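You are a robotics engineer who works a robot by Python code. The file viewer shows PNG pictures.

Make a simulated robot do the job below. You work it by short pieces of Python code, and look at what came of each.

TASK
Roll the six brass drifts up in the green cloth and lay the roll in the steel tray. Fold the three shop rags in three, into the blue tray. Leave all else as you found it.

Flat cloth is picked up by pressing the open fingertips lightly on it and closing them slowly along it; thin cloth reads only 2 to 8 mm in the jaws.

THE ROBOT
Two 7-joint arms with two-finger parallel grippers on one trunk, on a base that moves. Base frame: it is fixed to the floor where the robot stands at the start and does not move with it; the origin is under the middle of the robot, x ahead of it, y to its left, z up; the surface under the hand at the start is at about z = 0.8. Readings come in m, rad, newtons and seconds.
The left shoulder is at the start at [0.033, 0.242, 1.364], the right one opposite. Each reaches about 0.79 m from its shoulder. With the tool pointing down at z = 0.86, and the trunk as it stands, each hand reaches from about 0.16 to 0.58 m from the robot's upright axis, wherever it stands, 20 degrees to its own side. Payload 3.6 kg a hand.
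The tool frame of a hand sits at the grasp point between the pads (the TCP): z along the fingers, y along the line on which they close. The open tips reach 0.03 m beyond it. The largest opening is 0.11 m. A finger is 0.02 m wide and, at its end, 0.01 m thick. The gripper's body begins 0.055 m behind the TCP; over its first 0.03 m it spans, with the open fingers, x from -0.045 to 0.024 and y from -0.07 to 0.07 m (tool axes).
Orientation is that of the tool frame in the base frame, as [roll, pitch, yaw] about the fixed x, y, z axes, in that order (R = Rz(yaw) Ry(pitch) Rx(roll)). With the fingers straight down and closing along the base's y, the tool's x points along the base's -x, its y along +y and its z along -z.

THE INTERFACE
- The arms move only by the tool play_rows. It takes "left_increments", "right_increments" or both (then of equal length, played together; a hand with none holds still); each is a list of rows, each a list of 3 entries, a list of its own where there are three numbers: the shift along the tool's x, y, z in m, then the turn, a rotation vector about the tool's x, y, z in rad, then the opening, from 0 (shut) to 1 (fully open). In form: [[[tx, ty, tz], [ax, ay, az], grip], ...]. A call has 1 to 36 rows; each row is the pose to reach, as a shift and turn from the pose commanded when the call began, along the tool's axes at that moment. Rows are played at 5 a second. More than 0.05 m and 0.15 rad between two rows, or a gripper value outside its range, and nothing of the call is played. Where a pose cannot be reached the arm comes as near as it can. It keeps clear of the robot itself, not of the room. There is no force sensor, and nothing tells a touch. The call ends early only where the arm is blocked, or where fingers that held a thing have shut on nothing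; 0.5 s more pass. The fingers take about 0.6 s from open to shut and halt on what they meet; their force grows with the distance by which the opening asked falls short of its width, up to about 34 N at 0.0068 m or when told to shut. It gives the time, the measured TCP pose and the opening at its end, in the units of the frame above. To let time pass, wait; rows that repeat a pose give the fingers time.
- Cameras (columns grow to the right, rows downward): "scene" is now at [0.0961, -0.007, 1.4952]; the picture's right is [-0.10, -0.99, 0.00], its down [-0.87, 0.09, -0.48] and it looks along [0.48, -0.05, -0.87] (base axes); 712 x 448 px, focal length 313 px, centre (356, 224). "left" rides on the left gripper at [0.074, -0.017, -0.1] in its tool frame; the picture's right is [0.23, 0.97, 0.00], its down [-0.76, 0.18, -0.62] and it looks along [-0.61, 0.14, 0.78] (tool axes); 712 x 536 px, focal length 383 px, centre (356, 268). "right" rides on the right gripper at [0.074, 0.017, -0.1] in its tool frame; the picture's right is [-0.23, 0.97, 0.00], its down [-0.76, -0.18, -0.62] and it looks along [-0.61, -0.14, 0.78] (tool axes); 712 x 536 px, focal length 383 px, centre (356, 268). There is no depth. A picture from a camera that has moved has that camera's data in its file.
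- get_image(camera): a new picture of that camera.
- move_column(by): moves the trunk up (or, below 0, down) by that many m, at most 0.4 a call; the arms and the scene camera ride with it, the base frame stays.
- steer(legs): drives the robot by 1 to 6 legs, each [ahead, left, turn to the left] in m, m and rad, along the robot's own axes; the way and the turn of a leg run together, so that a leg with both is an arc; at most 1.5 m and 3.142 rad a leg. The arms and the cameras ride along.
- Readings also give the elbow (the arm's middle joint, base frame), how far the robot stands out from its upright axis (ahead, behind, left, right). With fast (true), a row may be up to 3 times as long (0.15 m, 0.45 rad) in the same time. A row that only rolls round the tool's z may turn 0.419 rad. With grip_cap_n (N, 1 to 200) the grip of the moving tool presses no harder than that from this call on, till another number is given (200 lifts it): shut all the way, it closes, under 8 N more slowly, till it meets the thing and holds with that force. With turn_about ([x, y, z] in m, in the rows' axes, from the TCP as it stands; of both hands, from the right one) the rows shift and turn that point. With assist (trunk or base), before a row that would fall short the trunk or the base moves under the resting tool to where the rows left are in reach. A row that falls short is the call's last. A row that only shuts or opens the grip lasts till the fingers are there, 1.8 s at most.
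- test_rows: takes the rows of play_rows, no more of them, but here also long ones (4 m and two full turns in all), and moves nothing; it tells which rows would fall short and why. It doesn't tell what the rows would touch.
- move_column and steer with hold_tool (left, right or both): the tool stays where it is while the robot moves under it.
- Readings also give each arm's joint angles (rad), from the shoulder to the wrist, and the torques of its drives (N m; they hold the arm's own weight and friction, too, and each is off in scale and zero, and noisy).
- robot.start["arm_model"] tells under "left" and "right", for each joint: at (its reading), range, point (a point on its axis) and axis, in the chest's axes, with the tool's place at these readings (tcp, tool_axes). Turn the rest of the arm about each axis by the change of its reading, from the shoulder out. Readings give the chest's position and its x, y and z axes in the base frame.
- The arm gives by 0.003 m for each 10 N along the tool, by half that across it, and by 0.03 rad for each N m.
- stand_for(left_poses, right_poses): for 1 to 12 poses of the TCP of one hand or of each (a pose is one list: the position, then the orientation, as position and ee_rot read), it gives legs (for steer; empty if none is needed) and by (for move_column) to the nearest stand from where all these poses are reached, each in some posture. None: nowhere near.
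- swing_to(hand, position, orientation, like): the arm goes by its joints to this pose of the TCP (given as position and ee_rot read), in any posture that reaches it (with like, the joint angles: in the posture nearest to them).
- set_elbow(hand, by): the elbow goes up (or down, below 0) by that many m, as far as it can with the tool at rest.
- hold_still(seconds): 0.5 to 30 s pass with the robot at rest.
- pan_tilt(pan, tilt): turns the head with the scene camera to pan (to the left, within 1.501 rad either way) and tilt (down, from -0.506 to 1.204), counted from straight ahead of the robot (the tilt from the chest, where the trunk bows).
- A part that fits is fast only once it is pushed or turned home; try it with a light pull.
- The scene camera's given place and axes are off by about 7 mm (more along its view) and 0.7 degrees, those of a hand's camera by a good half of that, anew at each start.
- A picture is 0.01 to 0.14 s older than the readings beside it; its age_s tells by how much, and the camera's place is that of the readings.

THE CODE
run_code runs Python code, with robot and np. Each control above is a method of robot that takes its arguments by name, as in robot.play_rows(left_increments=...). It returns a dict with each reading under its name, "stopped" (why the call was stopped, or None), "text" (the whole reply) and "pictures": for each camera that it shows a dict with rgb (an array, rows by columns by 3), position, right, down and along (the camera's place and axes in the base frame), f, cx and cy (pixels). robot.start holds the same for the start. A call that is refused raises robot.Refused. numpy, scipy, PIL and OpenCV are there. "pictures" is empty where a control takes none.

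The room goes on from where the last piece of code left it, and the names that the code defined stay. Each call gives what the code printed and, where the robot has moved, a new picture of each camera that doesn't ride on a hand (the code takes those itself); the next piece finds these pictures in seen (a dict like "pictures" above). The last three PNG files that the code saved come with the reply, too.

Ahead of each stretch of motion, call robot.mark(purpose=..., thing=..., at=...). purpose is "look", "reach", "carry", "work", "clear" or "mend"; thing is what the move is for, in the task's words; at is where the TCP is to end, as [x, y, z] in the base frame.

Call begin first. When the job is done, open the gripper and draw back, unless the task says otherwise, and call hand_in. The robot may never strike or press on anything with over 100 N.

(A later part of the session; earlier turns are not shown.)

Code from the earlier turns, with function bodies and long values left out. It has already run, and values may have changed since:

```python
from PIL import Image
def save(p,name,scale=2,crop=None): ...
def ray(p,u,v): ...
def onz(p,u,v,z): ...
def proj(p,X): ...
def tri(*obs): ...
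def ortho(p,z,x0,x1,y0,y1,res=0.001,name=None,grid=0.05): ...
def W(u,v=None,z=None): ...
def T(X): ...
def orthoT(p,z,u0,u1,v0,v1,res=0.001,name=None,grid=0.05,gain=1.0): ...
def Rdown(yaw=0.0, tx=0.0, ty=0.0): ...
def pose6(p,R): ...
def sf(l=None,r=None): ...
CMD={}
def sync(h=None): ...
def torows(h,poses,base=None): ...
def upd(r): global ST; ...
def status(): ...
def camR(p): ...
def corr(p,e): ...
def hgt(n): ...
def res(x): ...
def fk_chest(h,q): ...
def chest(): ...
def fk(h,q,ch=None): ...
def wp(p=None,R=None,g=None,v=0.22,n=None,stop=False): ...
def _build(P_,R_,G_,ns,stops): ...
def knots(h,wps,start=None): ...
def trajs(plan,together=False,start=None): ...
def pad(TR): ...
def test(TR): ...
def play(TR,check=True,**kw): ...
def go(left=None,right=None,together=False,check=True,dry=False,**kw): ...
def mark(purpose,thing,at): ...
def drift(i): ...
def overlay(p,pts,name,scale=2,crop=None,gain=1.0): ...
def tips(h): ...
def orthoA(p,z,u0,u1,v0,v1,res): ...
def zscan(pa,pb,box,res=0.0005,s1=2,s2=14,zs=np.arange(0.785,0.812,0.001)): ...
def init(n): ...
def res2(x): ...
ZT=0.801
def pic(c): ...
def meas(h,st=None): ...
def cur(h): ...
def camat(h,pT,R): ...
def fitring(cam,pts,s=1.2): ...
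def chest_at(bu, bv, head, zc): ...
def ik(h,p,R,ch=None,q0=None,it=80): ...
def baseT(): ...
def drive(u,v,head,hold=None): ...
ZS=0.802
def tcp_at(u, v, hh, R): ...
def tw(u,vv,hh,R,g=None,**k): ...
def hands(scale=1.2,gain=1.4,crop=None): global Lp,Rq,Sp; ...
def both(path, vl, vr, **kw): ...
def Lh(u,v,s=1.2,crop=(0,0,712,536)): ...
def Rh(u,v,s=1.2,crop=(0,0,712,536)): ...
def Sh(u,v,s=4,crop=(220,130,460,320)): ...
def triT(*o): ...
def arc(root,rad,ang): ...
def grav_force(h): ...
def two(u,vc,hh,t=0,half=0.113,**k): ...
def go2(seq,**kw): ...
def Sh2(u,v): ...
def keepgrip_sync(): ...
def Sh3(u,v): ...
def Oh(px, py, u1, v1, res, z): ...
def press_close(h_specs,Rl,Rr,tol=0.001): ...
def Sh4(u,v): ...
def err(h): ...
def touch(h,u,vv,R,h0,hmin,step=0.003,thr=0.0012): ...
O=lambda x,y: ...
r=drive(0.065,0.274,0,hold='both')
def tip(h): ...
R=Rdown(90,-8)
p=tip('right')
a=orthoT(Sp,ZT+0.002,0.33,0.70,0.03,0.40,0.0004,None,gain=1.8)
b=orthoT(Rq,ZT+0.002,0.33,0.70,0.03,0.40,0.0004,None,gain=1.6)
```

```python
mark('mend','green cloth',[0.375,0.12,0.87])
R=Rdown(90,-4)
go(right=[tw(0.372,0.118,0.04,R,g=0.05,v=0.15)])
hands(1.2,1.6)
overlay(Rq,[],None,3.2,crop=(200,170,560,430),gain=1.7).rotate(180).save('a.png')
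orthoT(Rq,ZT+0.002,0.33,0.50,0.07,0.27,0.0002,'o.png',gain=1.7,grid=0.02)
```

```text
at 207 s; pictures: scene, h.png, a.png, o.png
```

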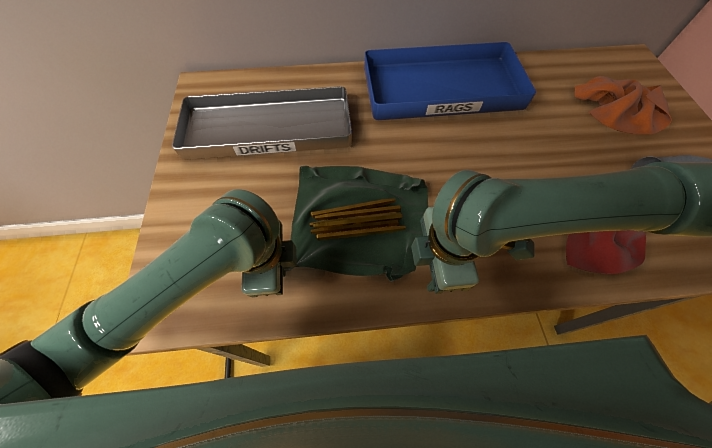

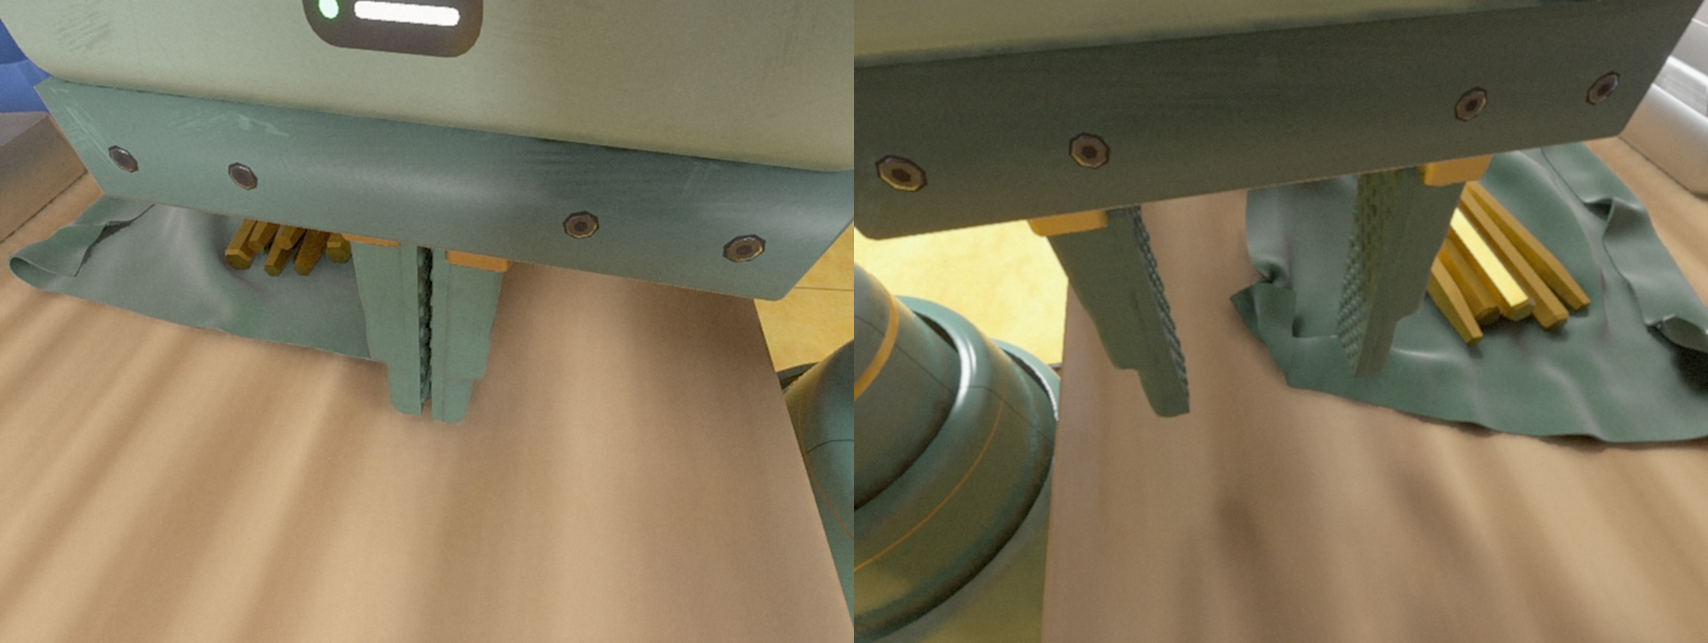

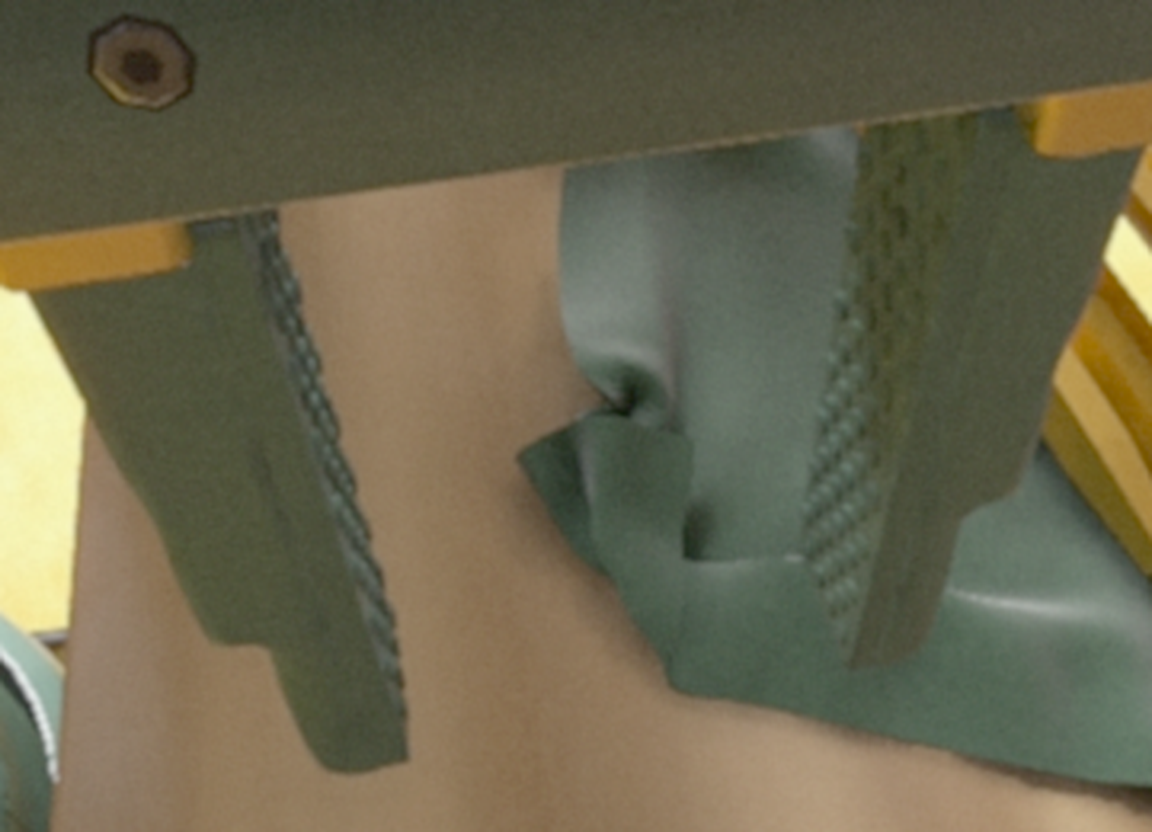

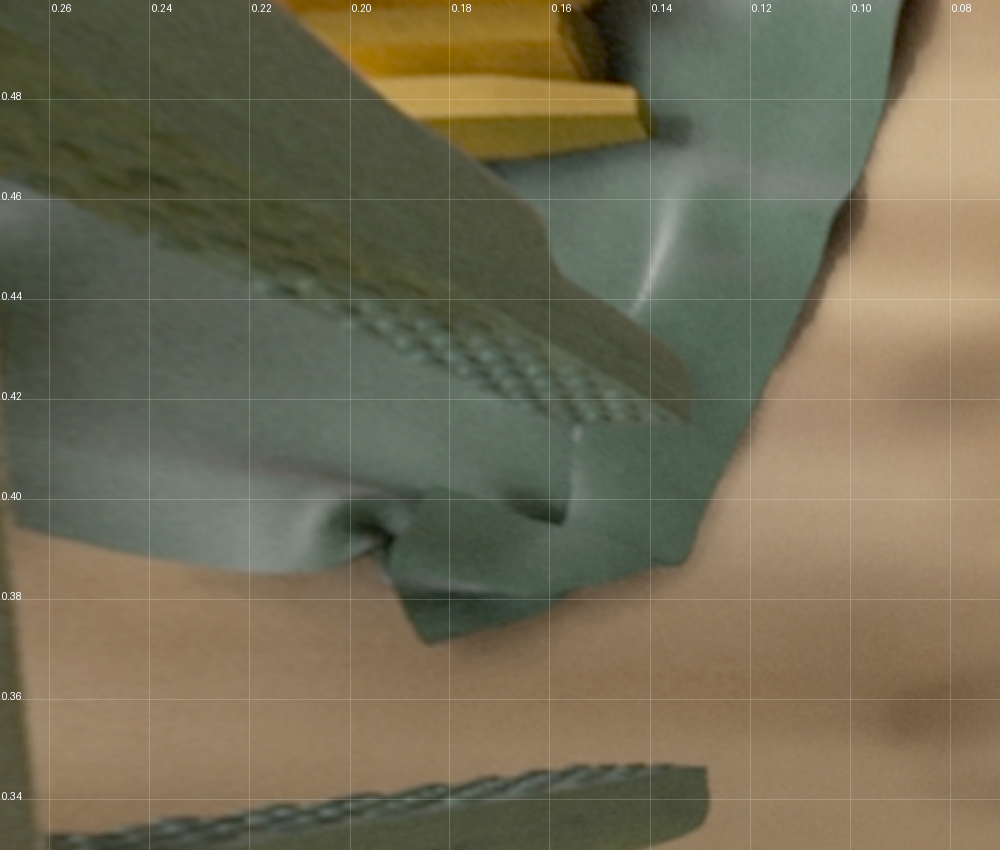

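```python
def pinch(u,v,R,g0=0.032,hp=-0.002,d=(0,0),n=6,h1=0.012):
    return [tw(u,v,h1,R,g=g0,v=0.15),tw(u,v,hp,R,n=3,stop=True),tw(u,v,hp,R,n=1),tw(u+d[0],v+d[1],hp,R,g=0.004,n=n),tw(u+d[0],v+d[1],hp+0.0005,R,g=0,n=2,stop=True)]
R=Rdown(20,0)
mark('mend','green cloth corner',[0.376,0.164,0.83])
w=[tw(0.375,0.15,0.035,Rdown(40,0),g=0.03)]+pinch(0.376,0.164,R,0.027,hp=-0.0015,n=5,h1=0.016)+[tw(0.372,0.16,0.012,R,n=2),tw(0.355,0.145,0.025,Rdown(45,0),n=3)]
go(right=w)
status()
hands(1.2,1.6)
overlay(Sp,[],'b.png',6,crop=(275,155,470,315),gain=1.8)
```

```text
left T [0.4041 0.3746 0.8391] open 0.002 err [ 1.1 -0.3 -0.3] ang 0.0 q [0.476, 0.438, -0.944, 2.171, 1.388, -2.438, 0.466]
right T [0.356  0.1451 0.8562] open 0.0023 err [ 1.   0.1 -0.8] ang 0.002 q [1.089, 0.695, -1.602, 2.3, 1.559, -1.911, 1.449]
base T [0.065 0.27 ] head 0.1 chest [0.113 0.27  1.213] t 222.4
at 222 s; pictures: scene, h.png, b.png
```

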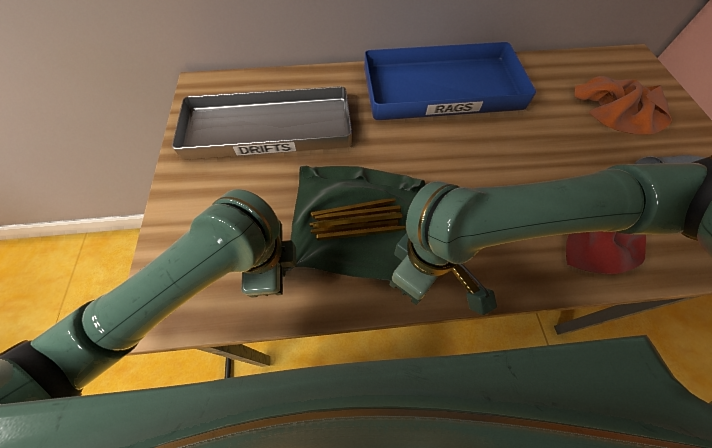

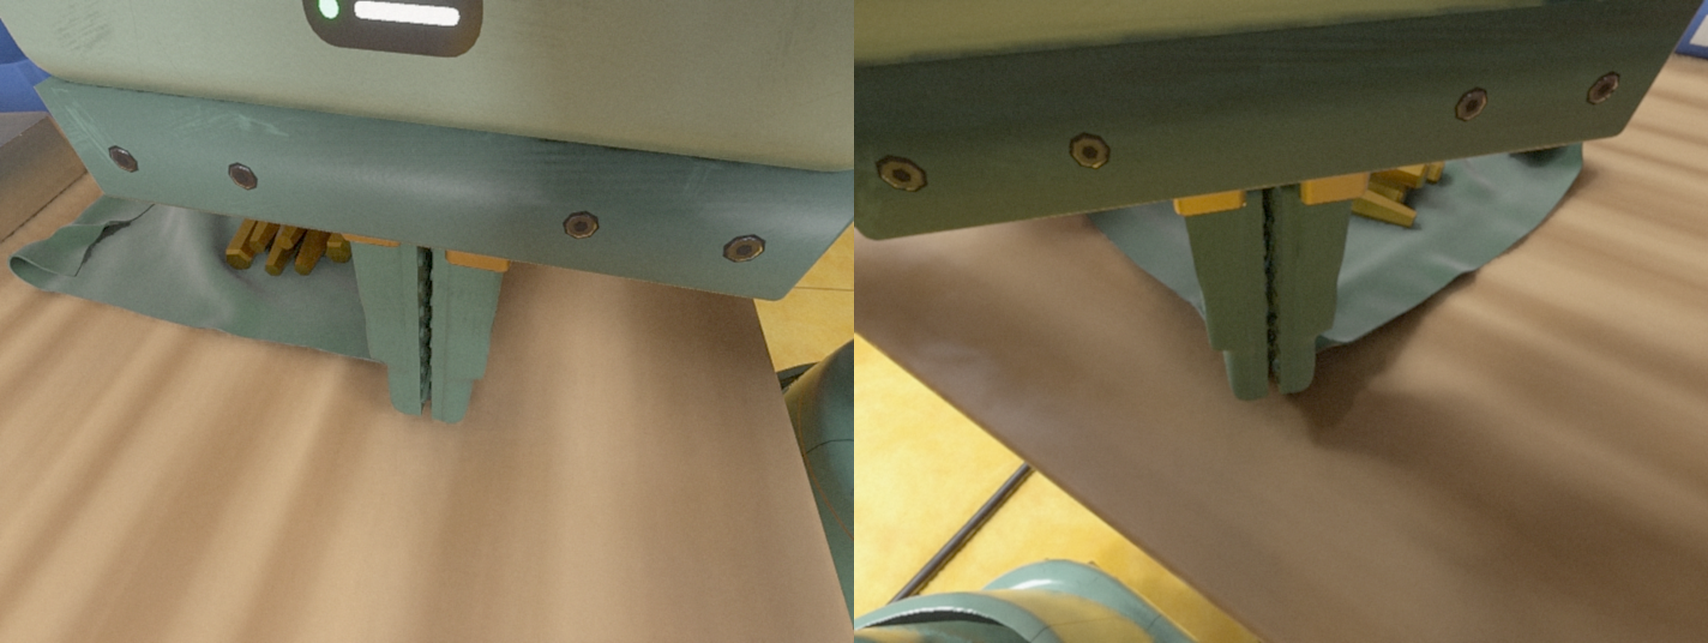

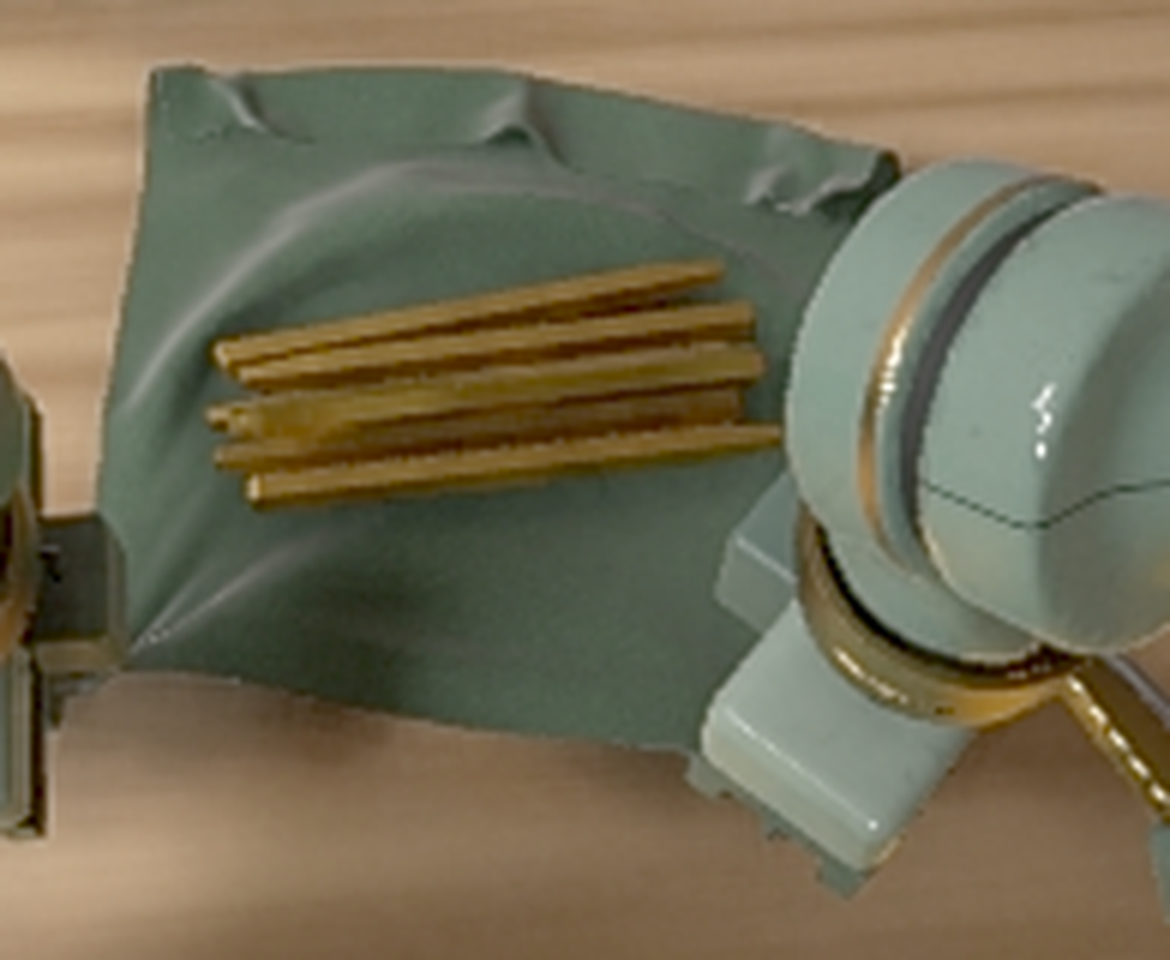

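```python
a=orthoT(Sp,ZT+0.008,0.30,0.70,0.03,0.40,0.0004,None,gain=1.8); b=orthoT(Rq,ZT+0.008,0.30,0.70,0.03,0.40,0.0004,None,gain=1.6)
Image.fromarray(np.hstack([np.array(a),np.array(b)])).save('o.png')
overlay(Rq,[],None,3.2,crop=(150,170,560,400),gain=1.9).rotate(180).save('a.png')
overlay(Lp,[],None,3.2,crop=(250,150,712,400),gain=1.7).rotate(180).save('b.png')
```

```text
at 222 s; pictures: o.png, a.png, b.png
```

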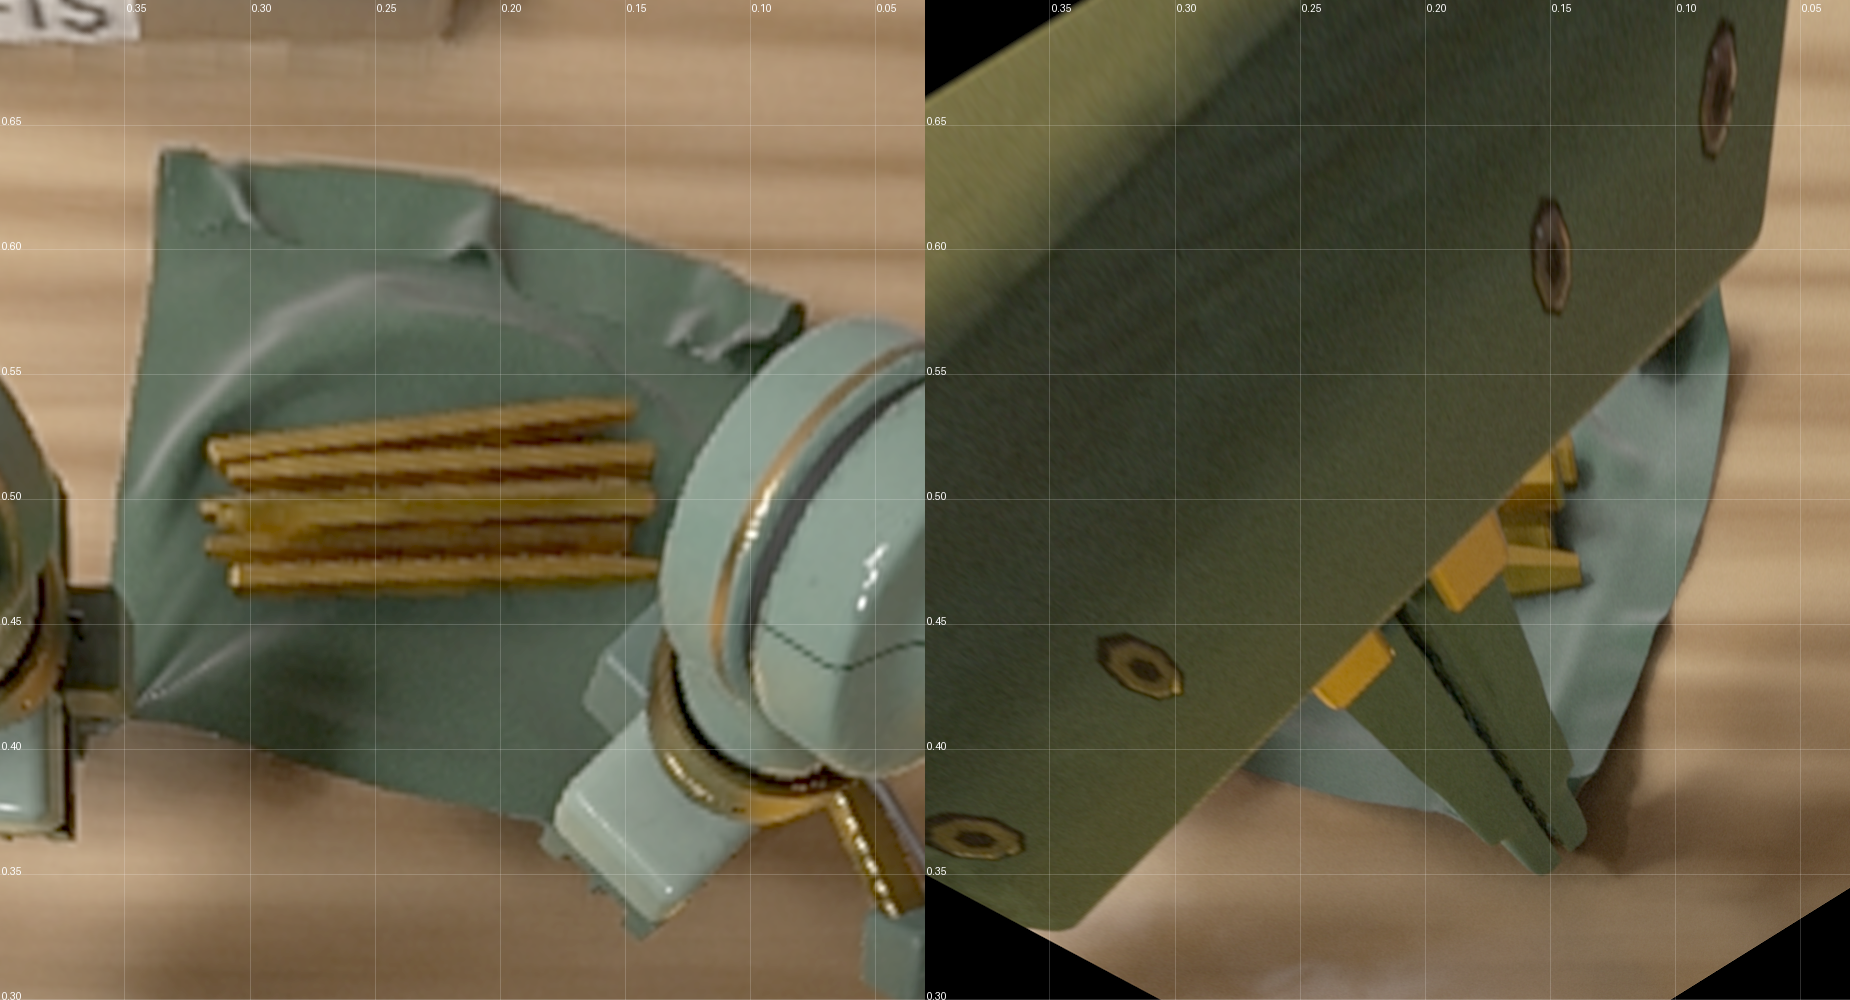

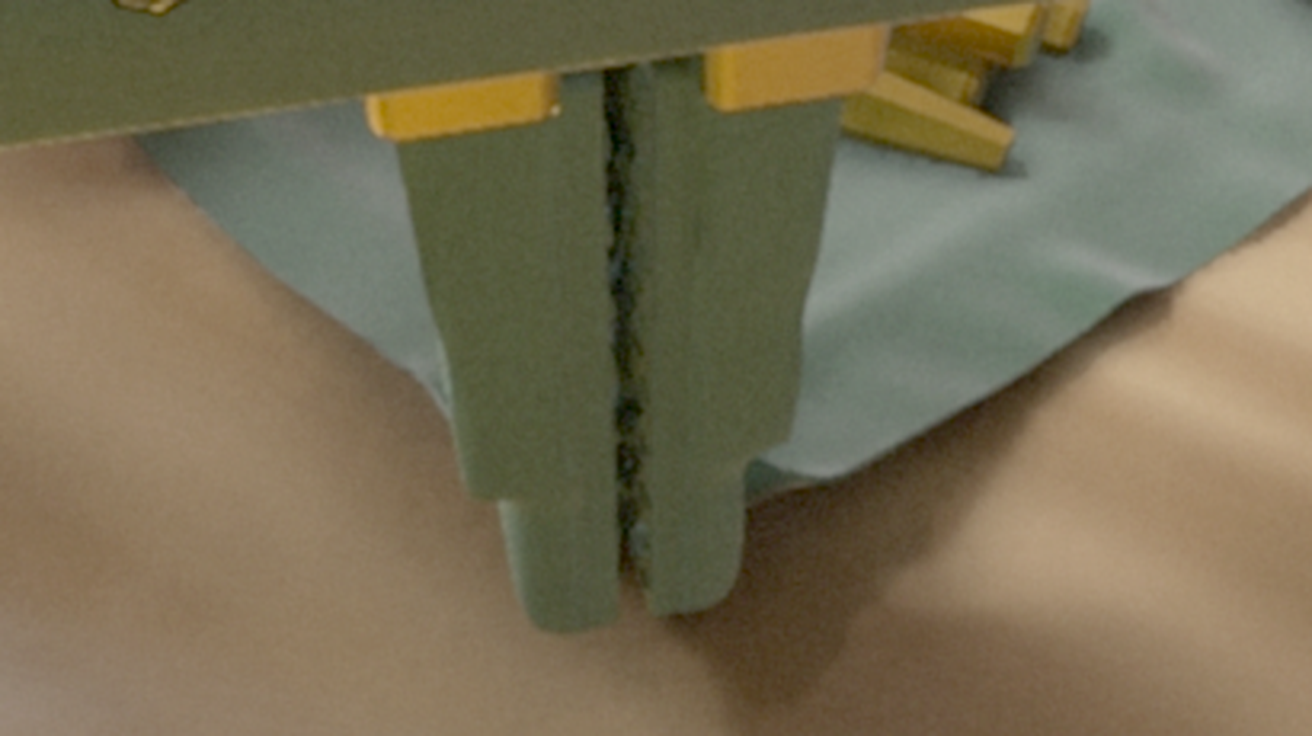

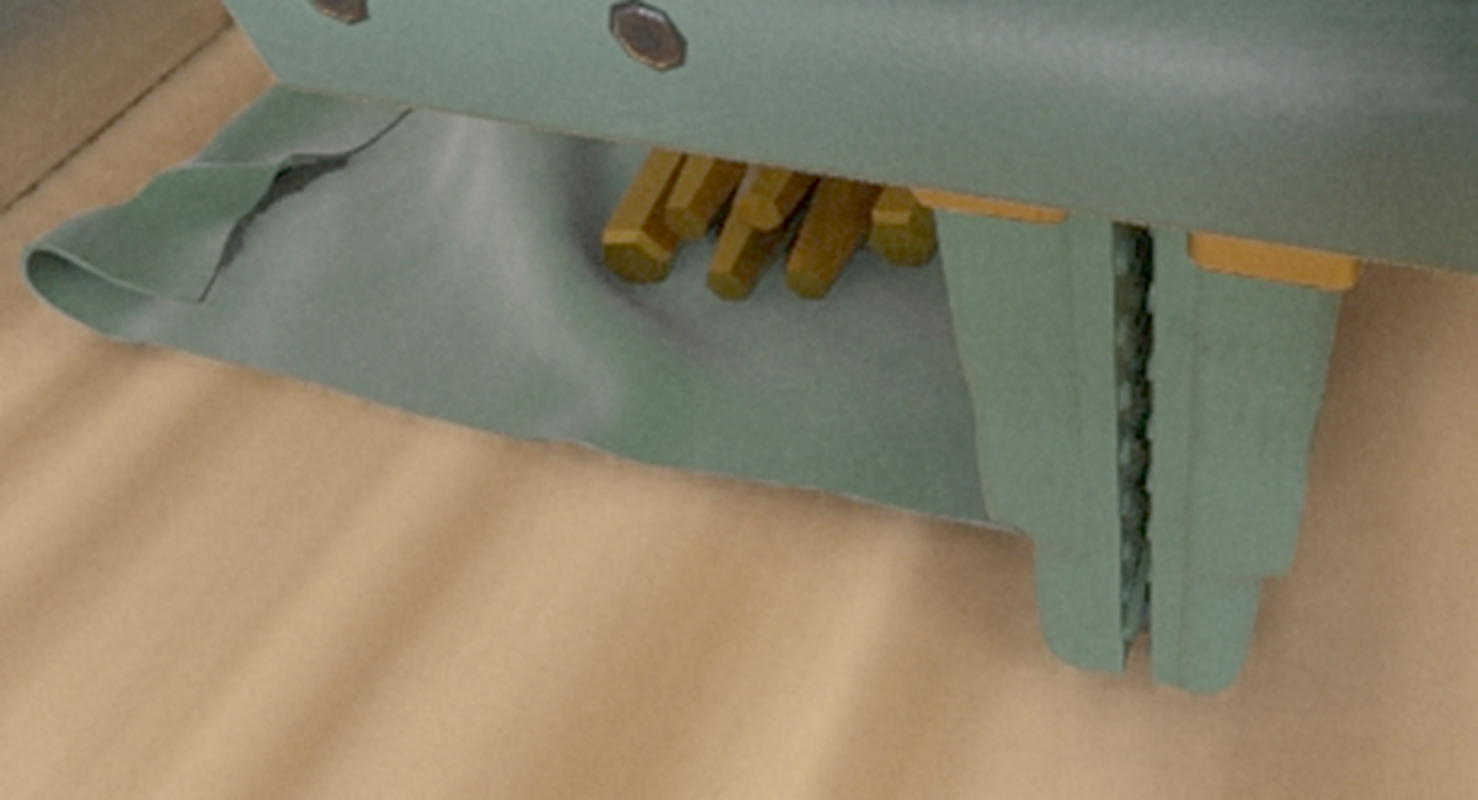

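```python
mark('mend','green cloth corner',[0.345,0.12,0.85])
go(right=[tw(0.346,0.121,0.02,Rdown(72,0),n=4)])
status()
hands(1.2,1.6)
a=orthoT(Sp,ZT+0.008,0.30,0.70,0.03,0.40,0.0004,None,gain=1.8); b=orthoT(Rq,ZT+0.008,0.30,0.70,0.03,0.40,0.0004,None,gain=1.6)
Image.fromarray(np.hstack([np.array(a),np.array(b)])).save('o.png')
```

```text
left T [0.404  0.3744 0.8391] open 0.002 err [ 1.  -0.5 -0.3] ang 0.0 q [0.476, 0.436, -0.946, 2.171, 1.389, -2.438, 0.468]
right T [0.3475 0.1211 0.852 ] open 0.0023 err [1.5 0.1 0. ] ang 0.007 q [1.047, 0.784, -1.595, 2.349, 1.504, -1.888, 0.925]
base T [0.065 0.27 ] head 0.1 chest [0.113 0.27  1.213] t 223.5
at 223 s; pictures: scene, h.png, o.png
```

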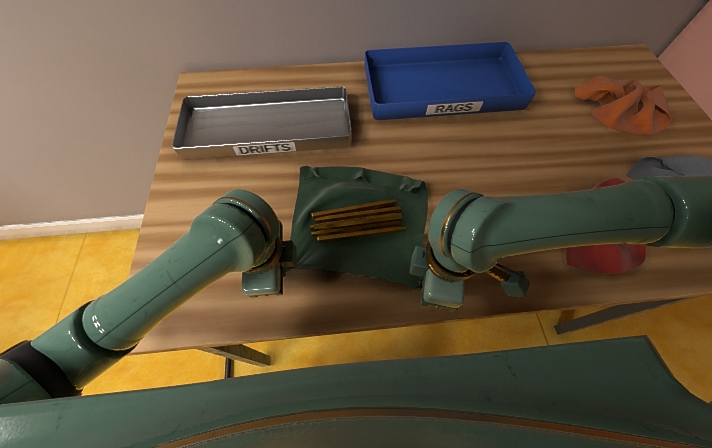

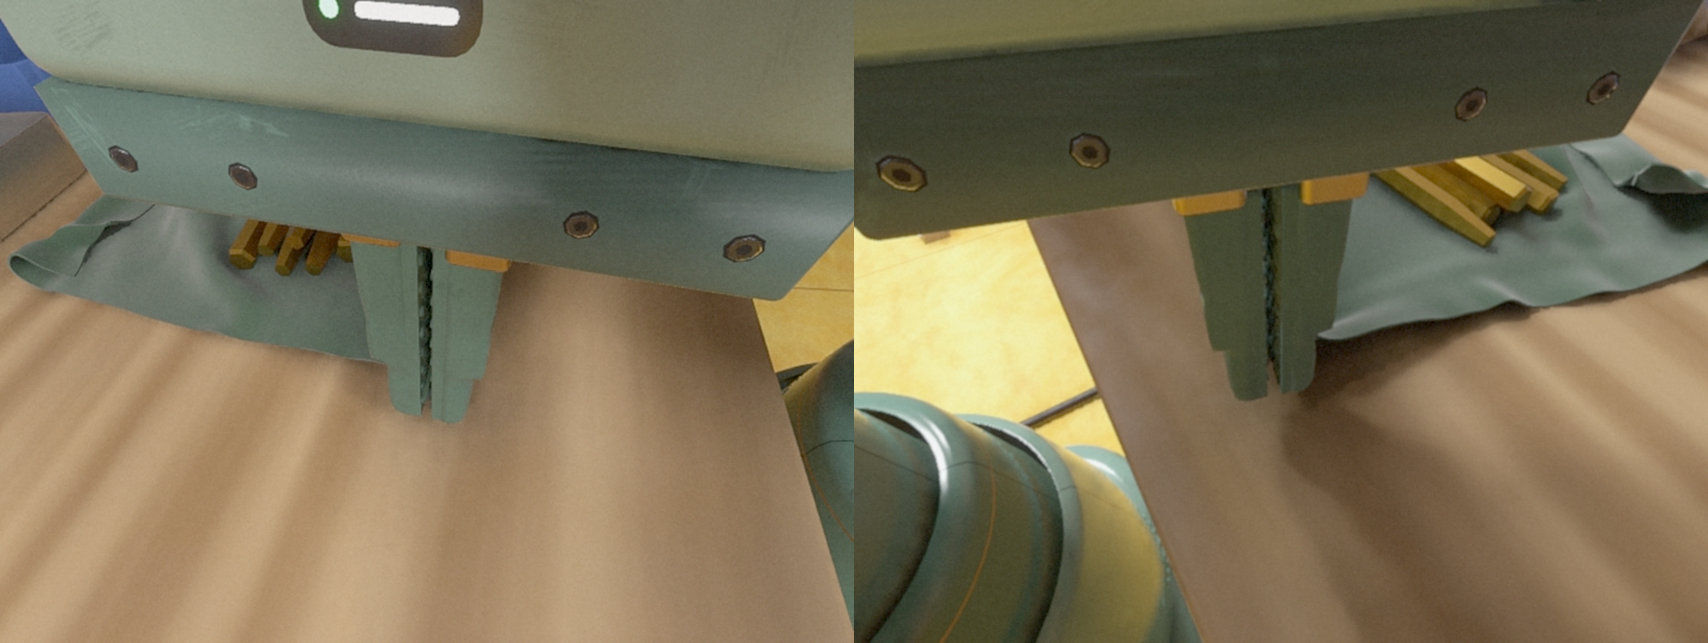

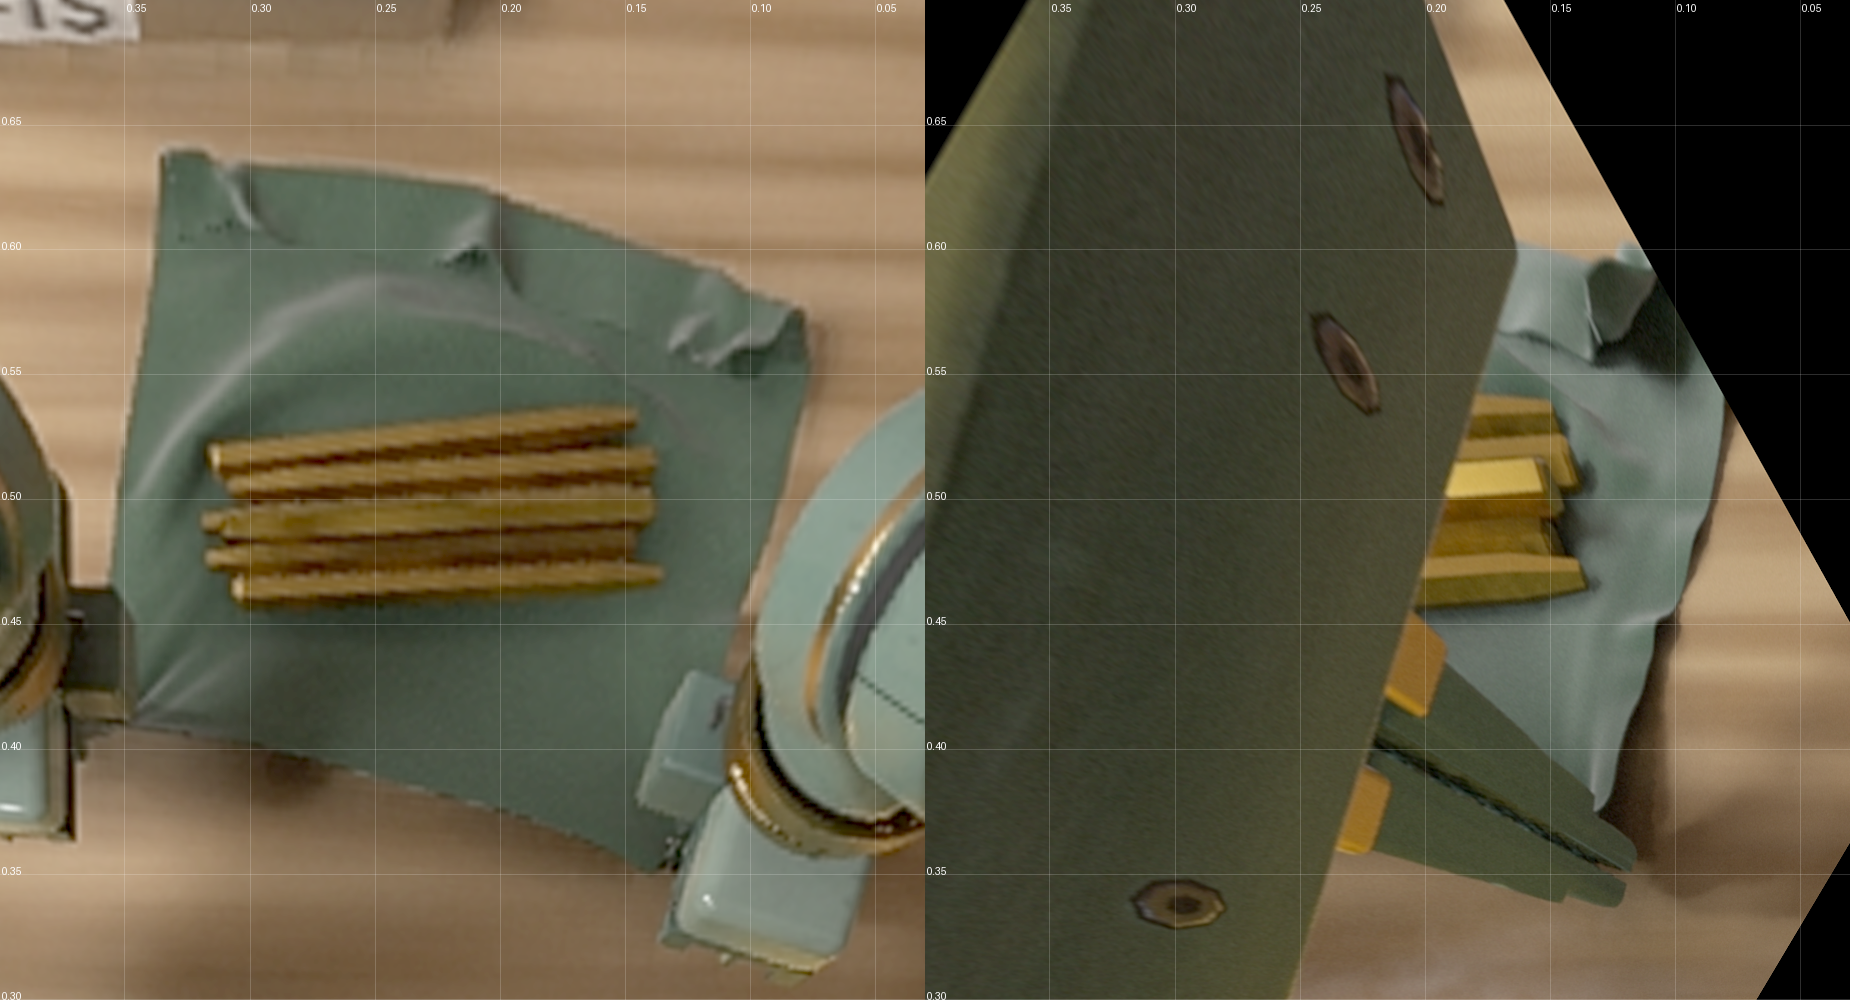

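```python
mark('mend','green cloth',[0.345,0.383,0.84])
go(left=[tw(0.375,0.381,0.008,Rdown(-90,-4),v=0.08),tw(0.340,0.383,0.007,Rdown(-90,0),v=0.08)],
   right=[tw(0.346,0.121,0.014,Rdown(81,0)),tw(0.345,0.121,0.007,Rdown(90,0))],together=True)
status()
mark('clear','green cloth',[0.47,0.38,0.92])
go(left=[tw(0.340,0.383,0.007,Rdown(-90,0),g=0.02,n=2),tw(0.345,0.393,0.04,Rdown(-90,0),g=0.02,n=2),tw(0.47,0.40,0.10,Rdown(-90,0),g=0.02)],
   right=[tw(0.345,0.121,0.007,Rdown(90,0),g=0.02,n=2),tw(0.35,0.111,0.04,Rdown(90,0),g=0.02,n=2),tw(0.47,0.06,0.10,Rdown(90,0),g=0.02)],together=True)
hands(1.2,1.6)
orthoT(Sp,ZT+0.003,0.30,0.72,0.03,0.45,0.0004,'o.png',gain=1.8)
```

```text
left T [0.3405 0.3822 0.8395] open 0.002 err [ 0.5 -0.8  0.5] ang 0.007 q [0.499, 0.534, -1.077, 2.29, 1.592, -2.491, 0.707]
right T [0.3457 0.1215 0.8384] open 0.0023 err [ 0.7  0.5 -0.6] ang 0.007 q [1.019, 0.782, -1.609, 2.318, 1.454, -1.841, 0.579]
base T [0.065 0.27 ] head 0.1 chest [0.113 0.27  1.214] t 224.9
at 227 s; pictures: scene, h.png, o.png
```

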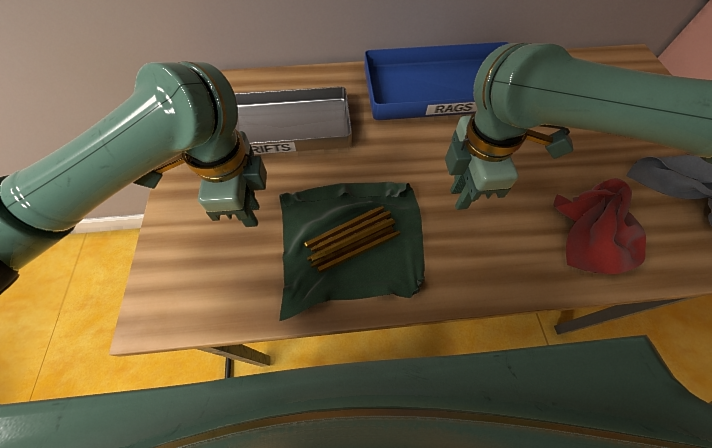

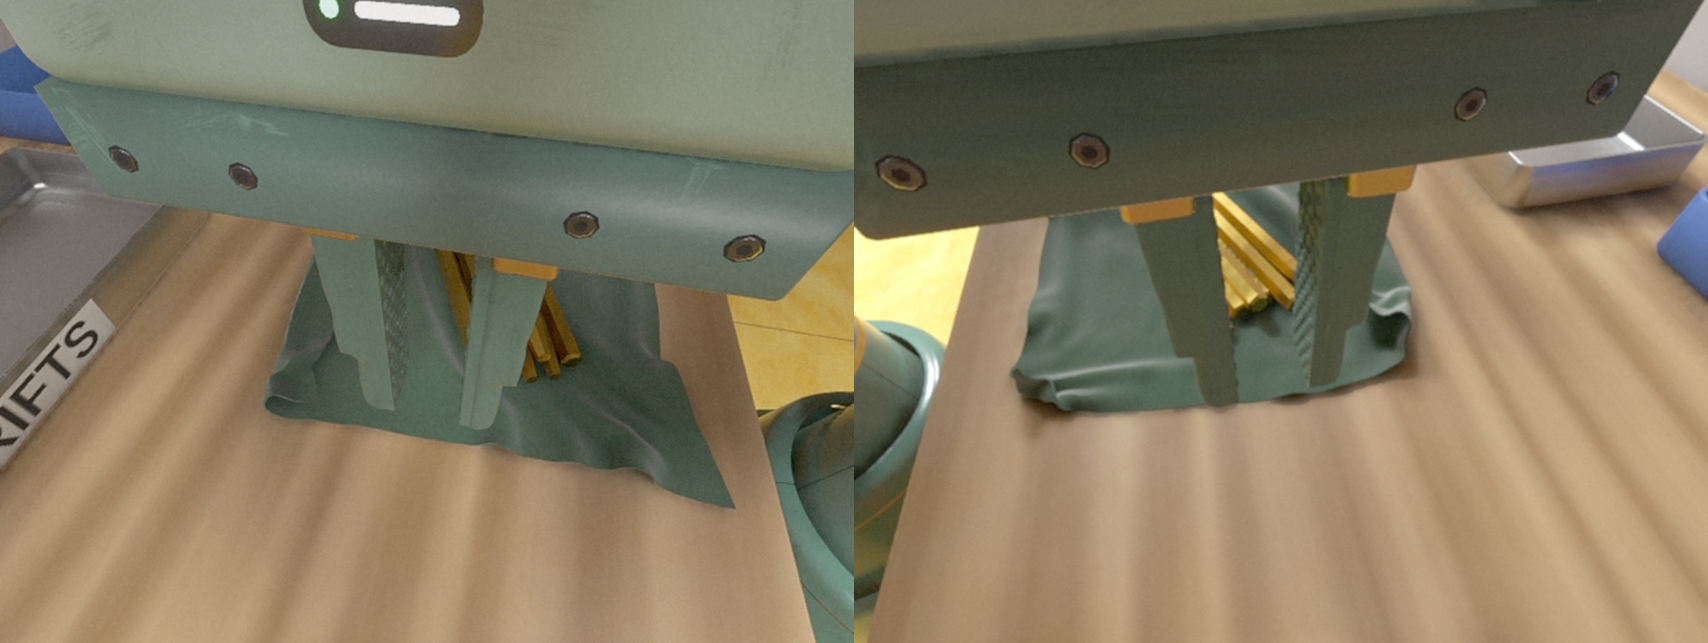

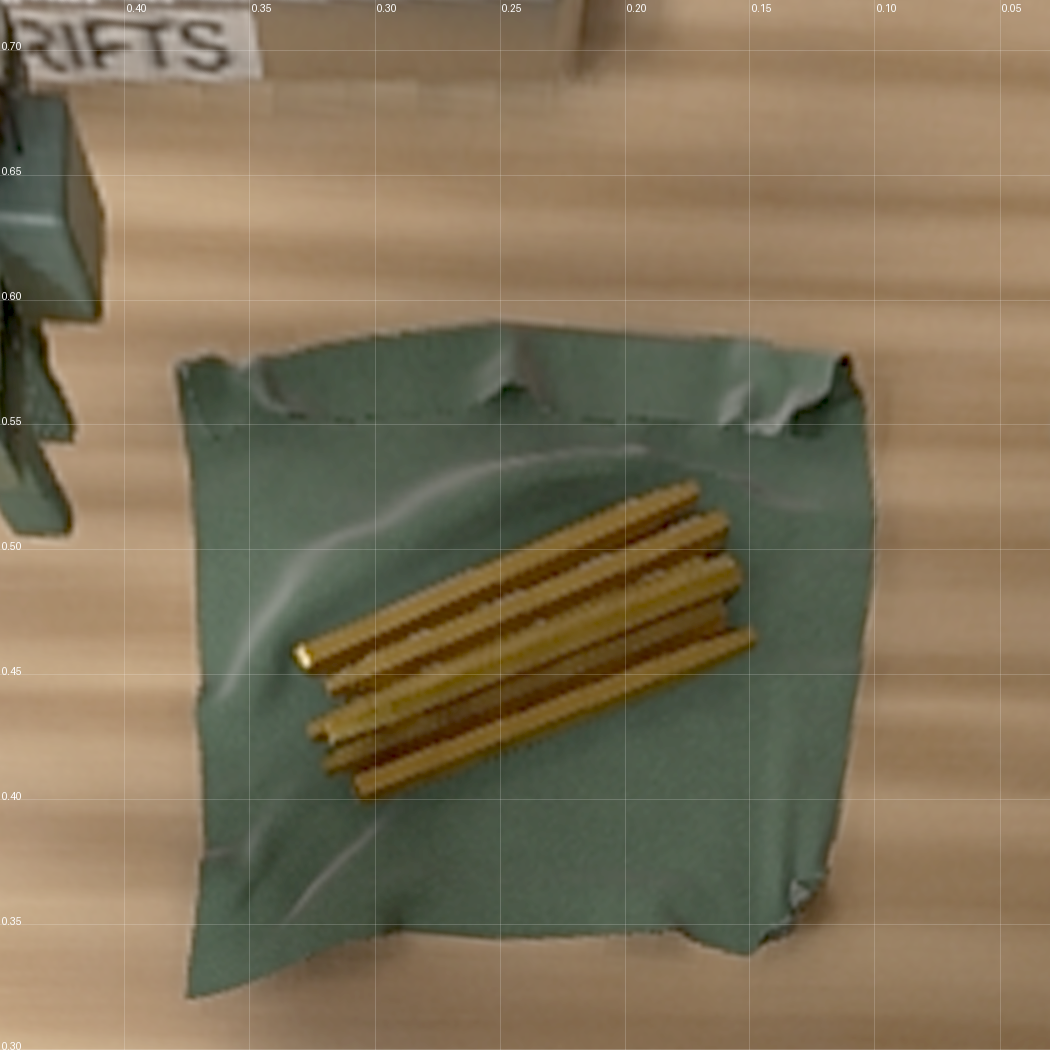

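```python
mark('mend','green cloth hem',[0.63,0.335,0.835])
RL=Rdown(-90,0);RR=Rdown(90,0)
go(left=[tw(0.553,0.318,0.02,RL,g=0.004),tw(0.561,0.315,0.001,RL,n=3,stop=True),tw(0.635,0.33,0.0008,RL,v=0.06),tw(0.64,0.345,0.05,Rdown(-90,-3),n=2),tw(0.56,0.40,0.10,RL)],
   right=[tw(0.553,0.172,0.02,RR,g=0.004),tw(0.561,0.175,0.001,RR,n=3,stop=True),tw(0.635,0.16,0.0008,RR,v=0.06),tw(0.64,0.145,0.05,Rdown(90,-3),n=2),tw(0.56,0.10,0.10,RR,g=0.06)],together=True)
hands(1.2,1.6)
orthoT(Sp,ZT+0.003,0.30,0.72,0.03,0.45,0.0004,'o.png',gain=1.8)
```

```text
at 232 s; pictures: scene, h.png, o.png
```

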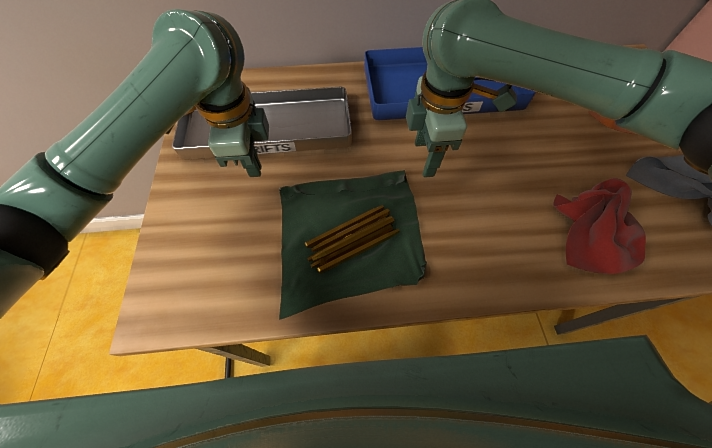

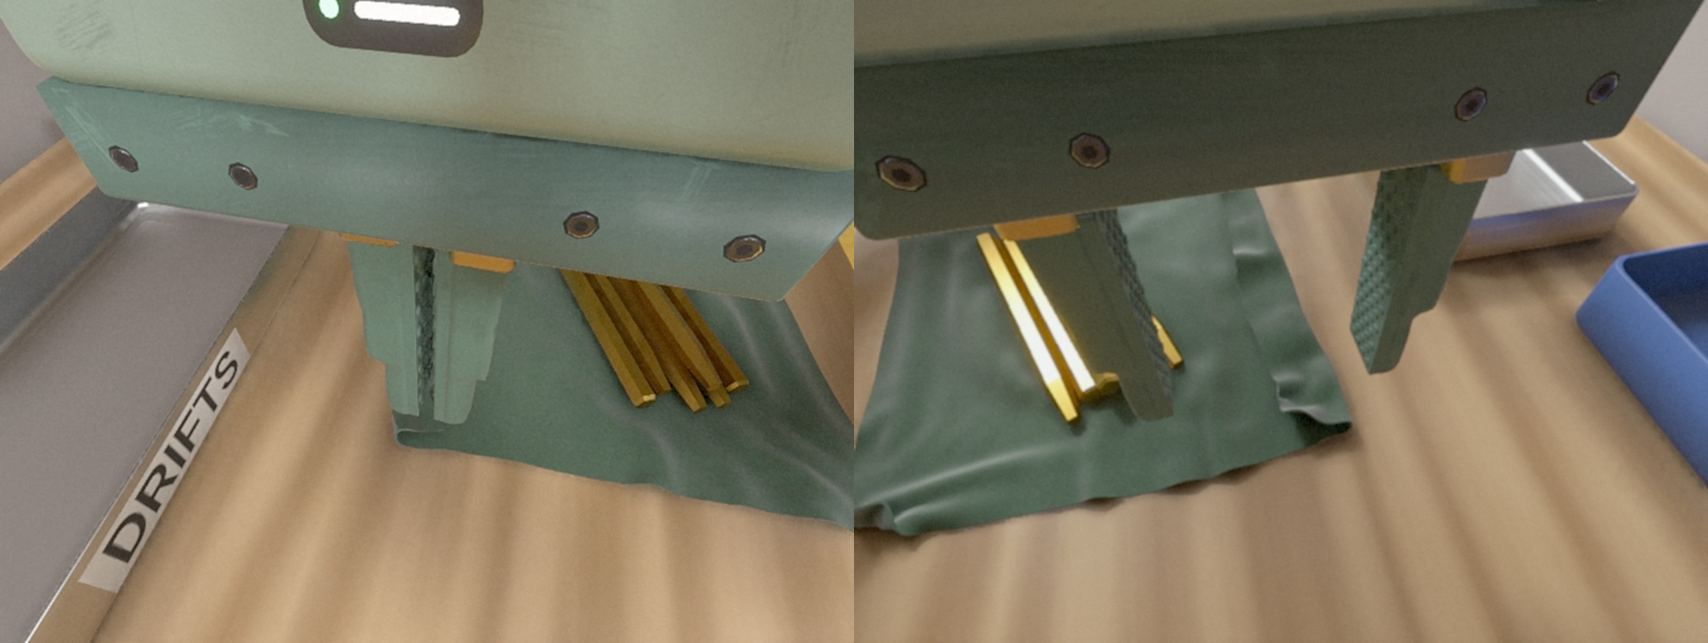

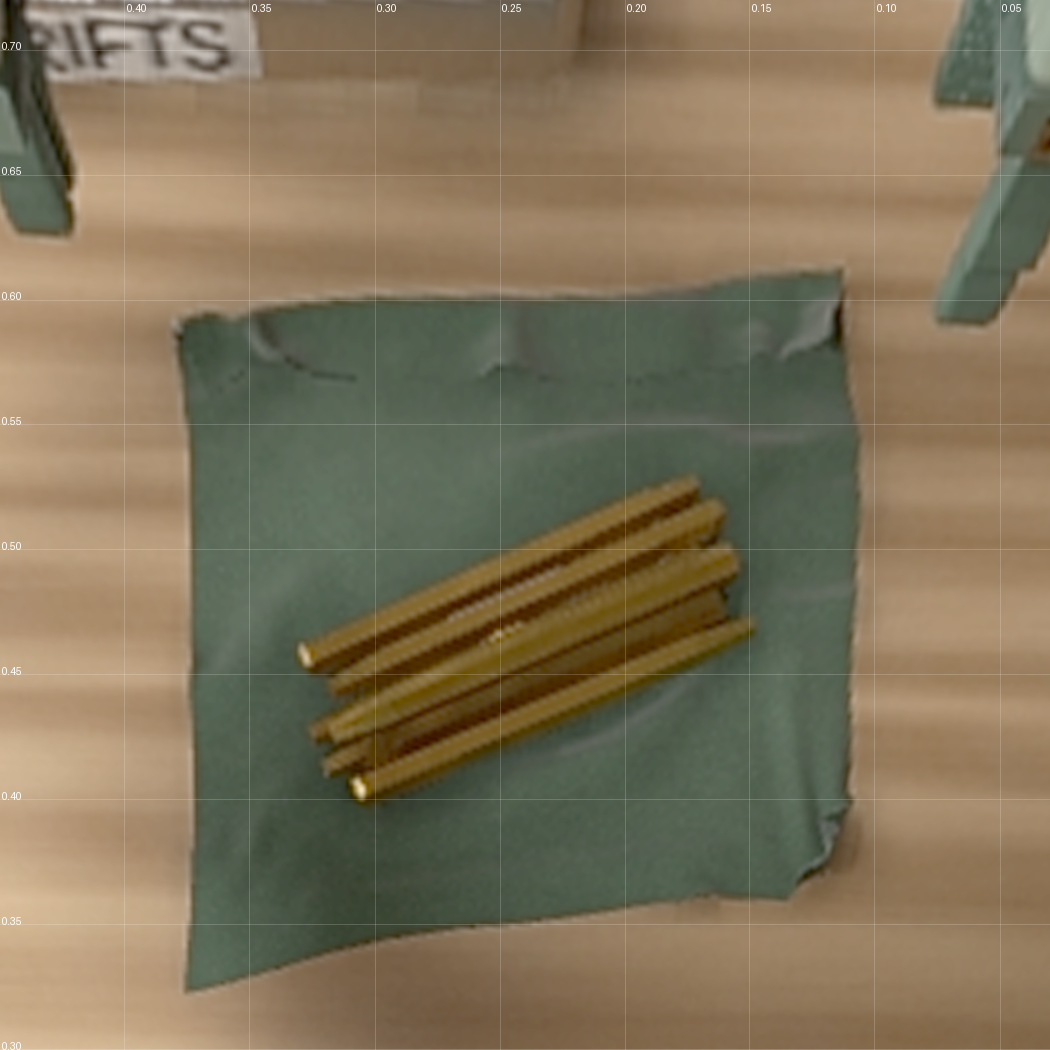

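```python
mark('mend','green cloth hem',[0.574,0.335,0.832])
go(left=[tw(0.572,0.335,0.02,RL,g=0.004),tw(0.574,0.333,-0.001,RL,n=3,stop=True),tw(0.574,0.333,-0.001,RL,n=1)],
   right=[tw(0.575,0.15,0.02,RR,g=0.004),tw(0.577,0.152,-0.001,RR,n=3,stop=True),tw(0.577,0.152,-0.001,RR,n=1)],together=True)
status()
hands(2.0,1.6,crop=(150,130,580,380))
```

```text
left T [0.5743 0.3326 0.8326] open 0.0035 err [ 0.3 -0.4  1.6] ang 0.003 q [0.897, 0.136, -0.904, 1.312, 1.41, -2.152, -0.009]
right T [0.5775 0.1523 0.8336] open 0.0031 err [0.5 0.3 2.6] ang 0.004 q [1.183, 0.417, -1.396, 1.395, 1.653, -1.744, -0.068]
base T [0.065 0.27 ] head 0.1 chest [0.112 0.27  1.214] t 233.7
at 234 s; pictures: scene, h.png
```

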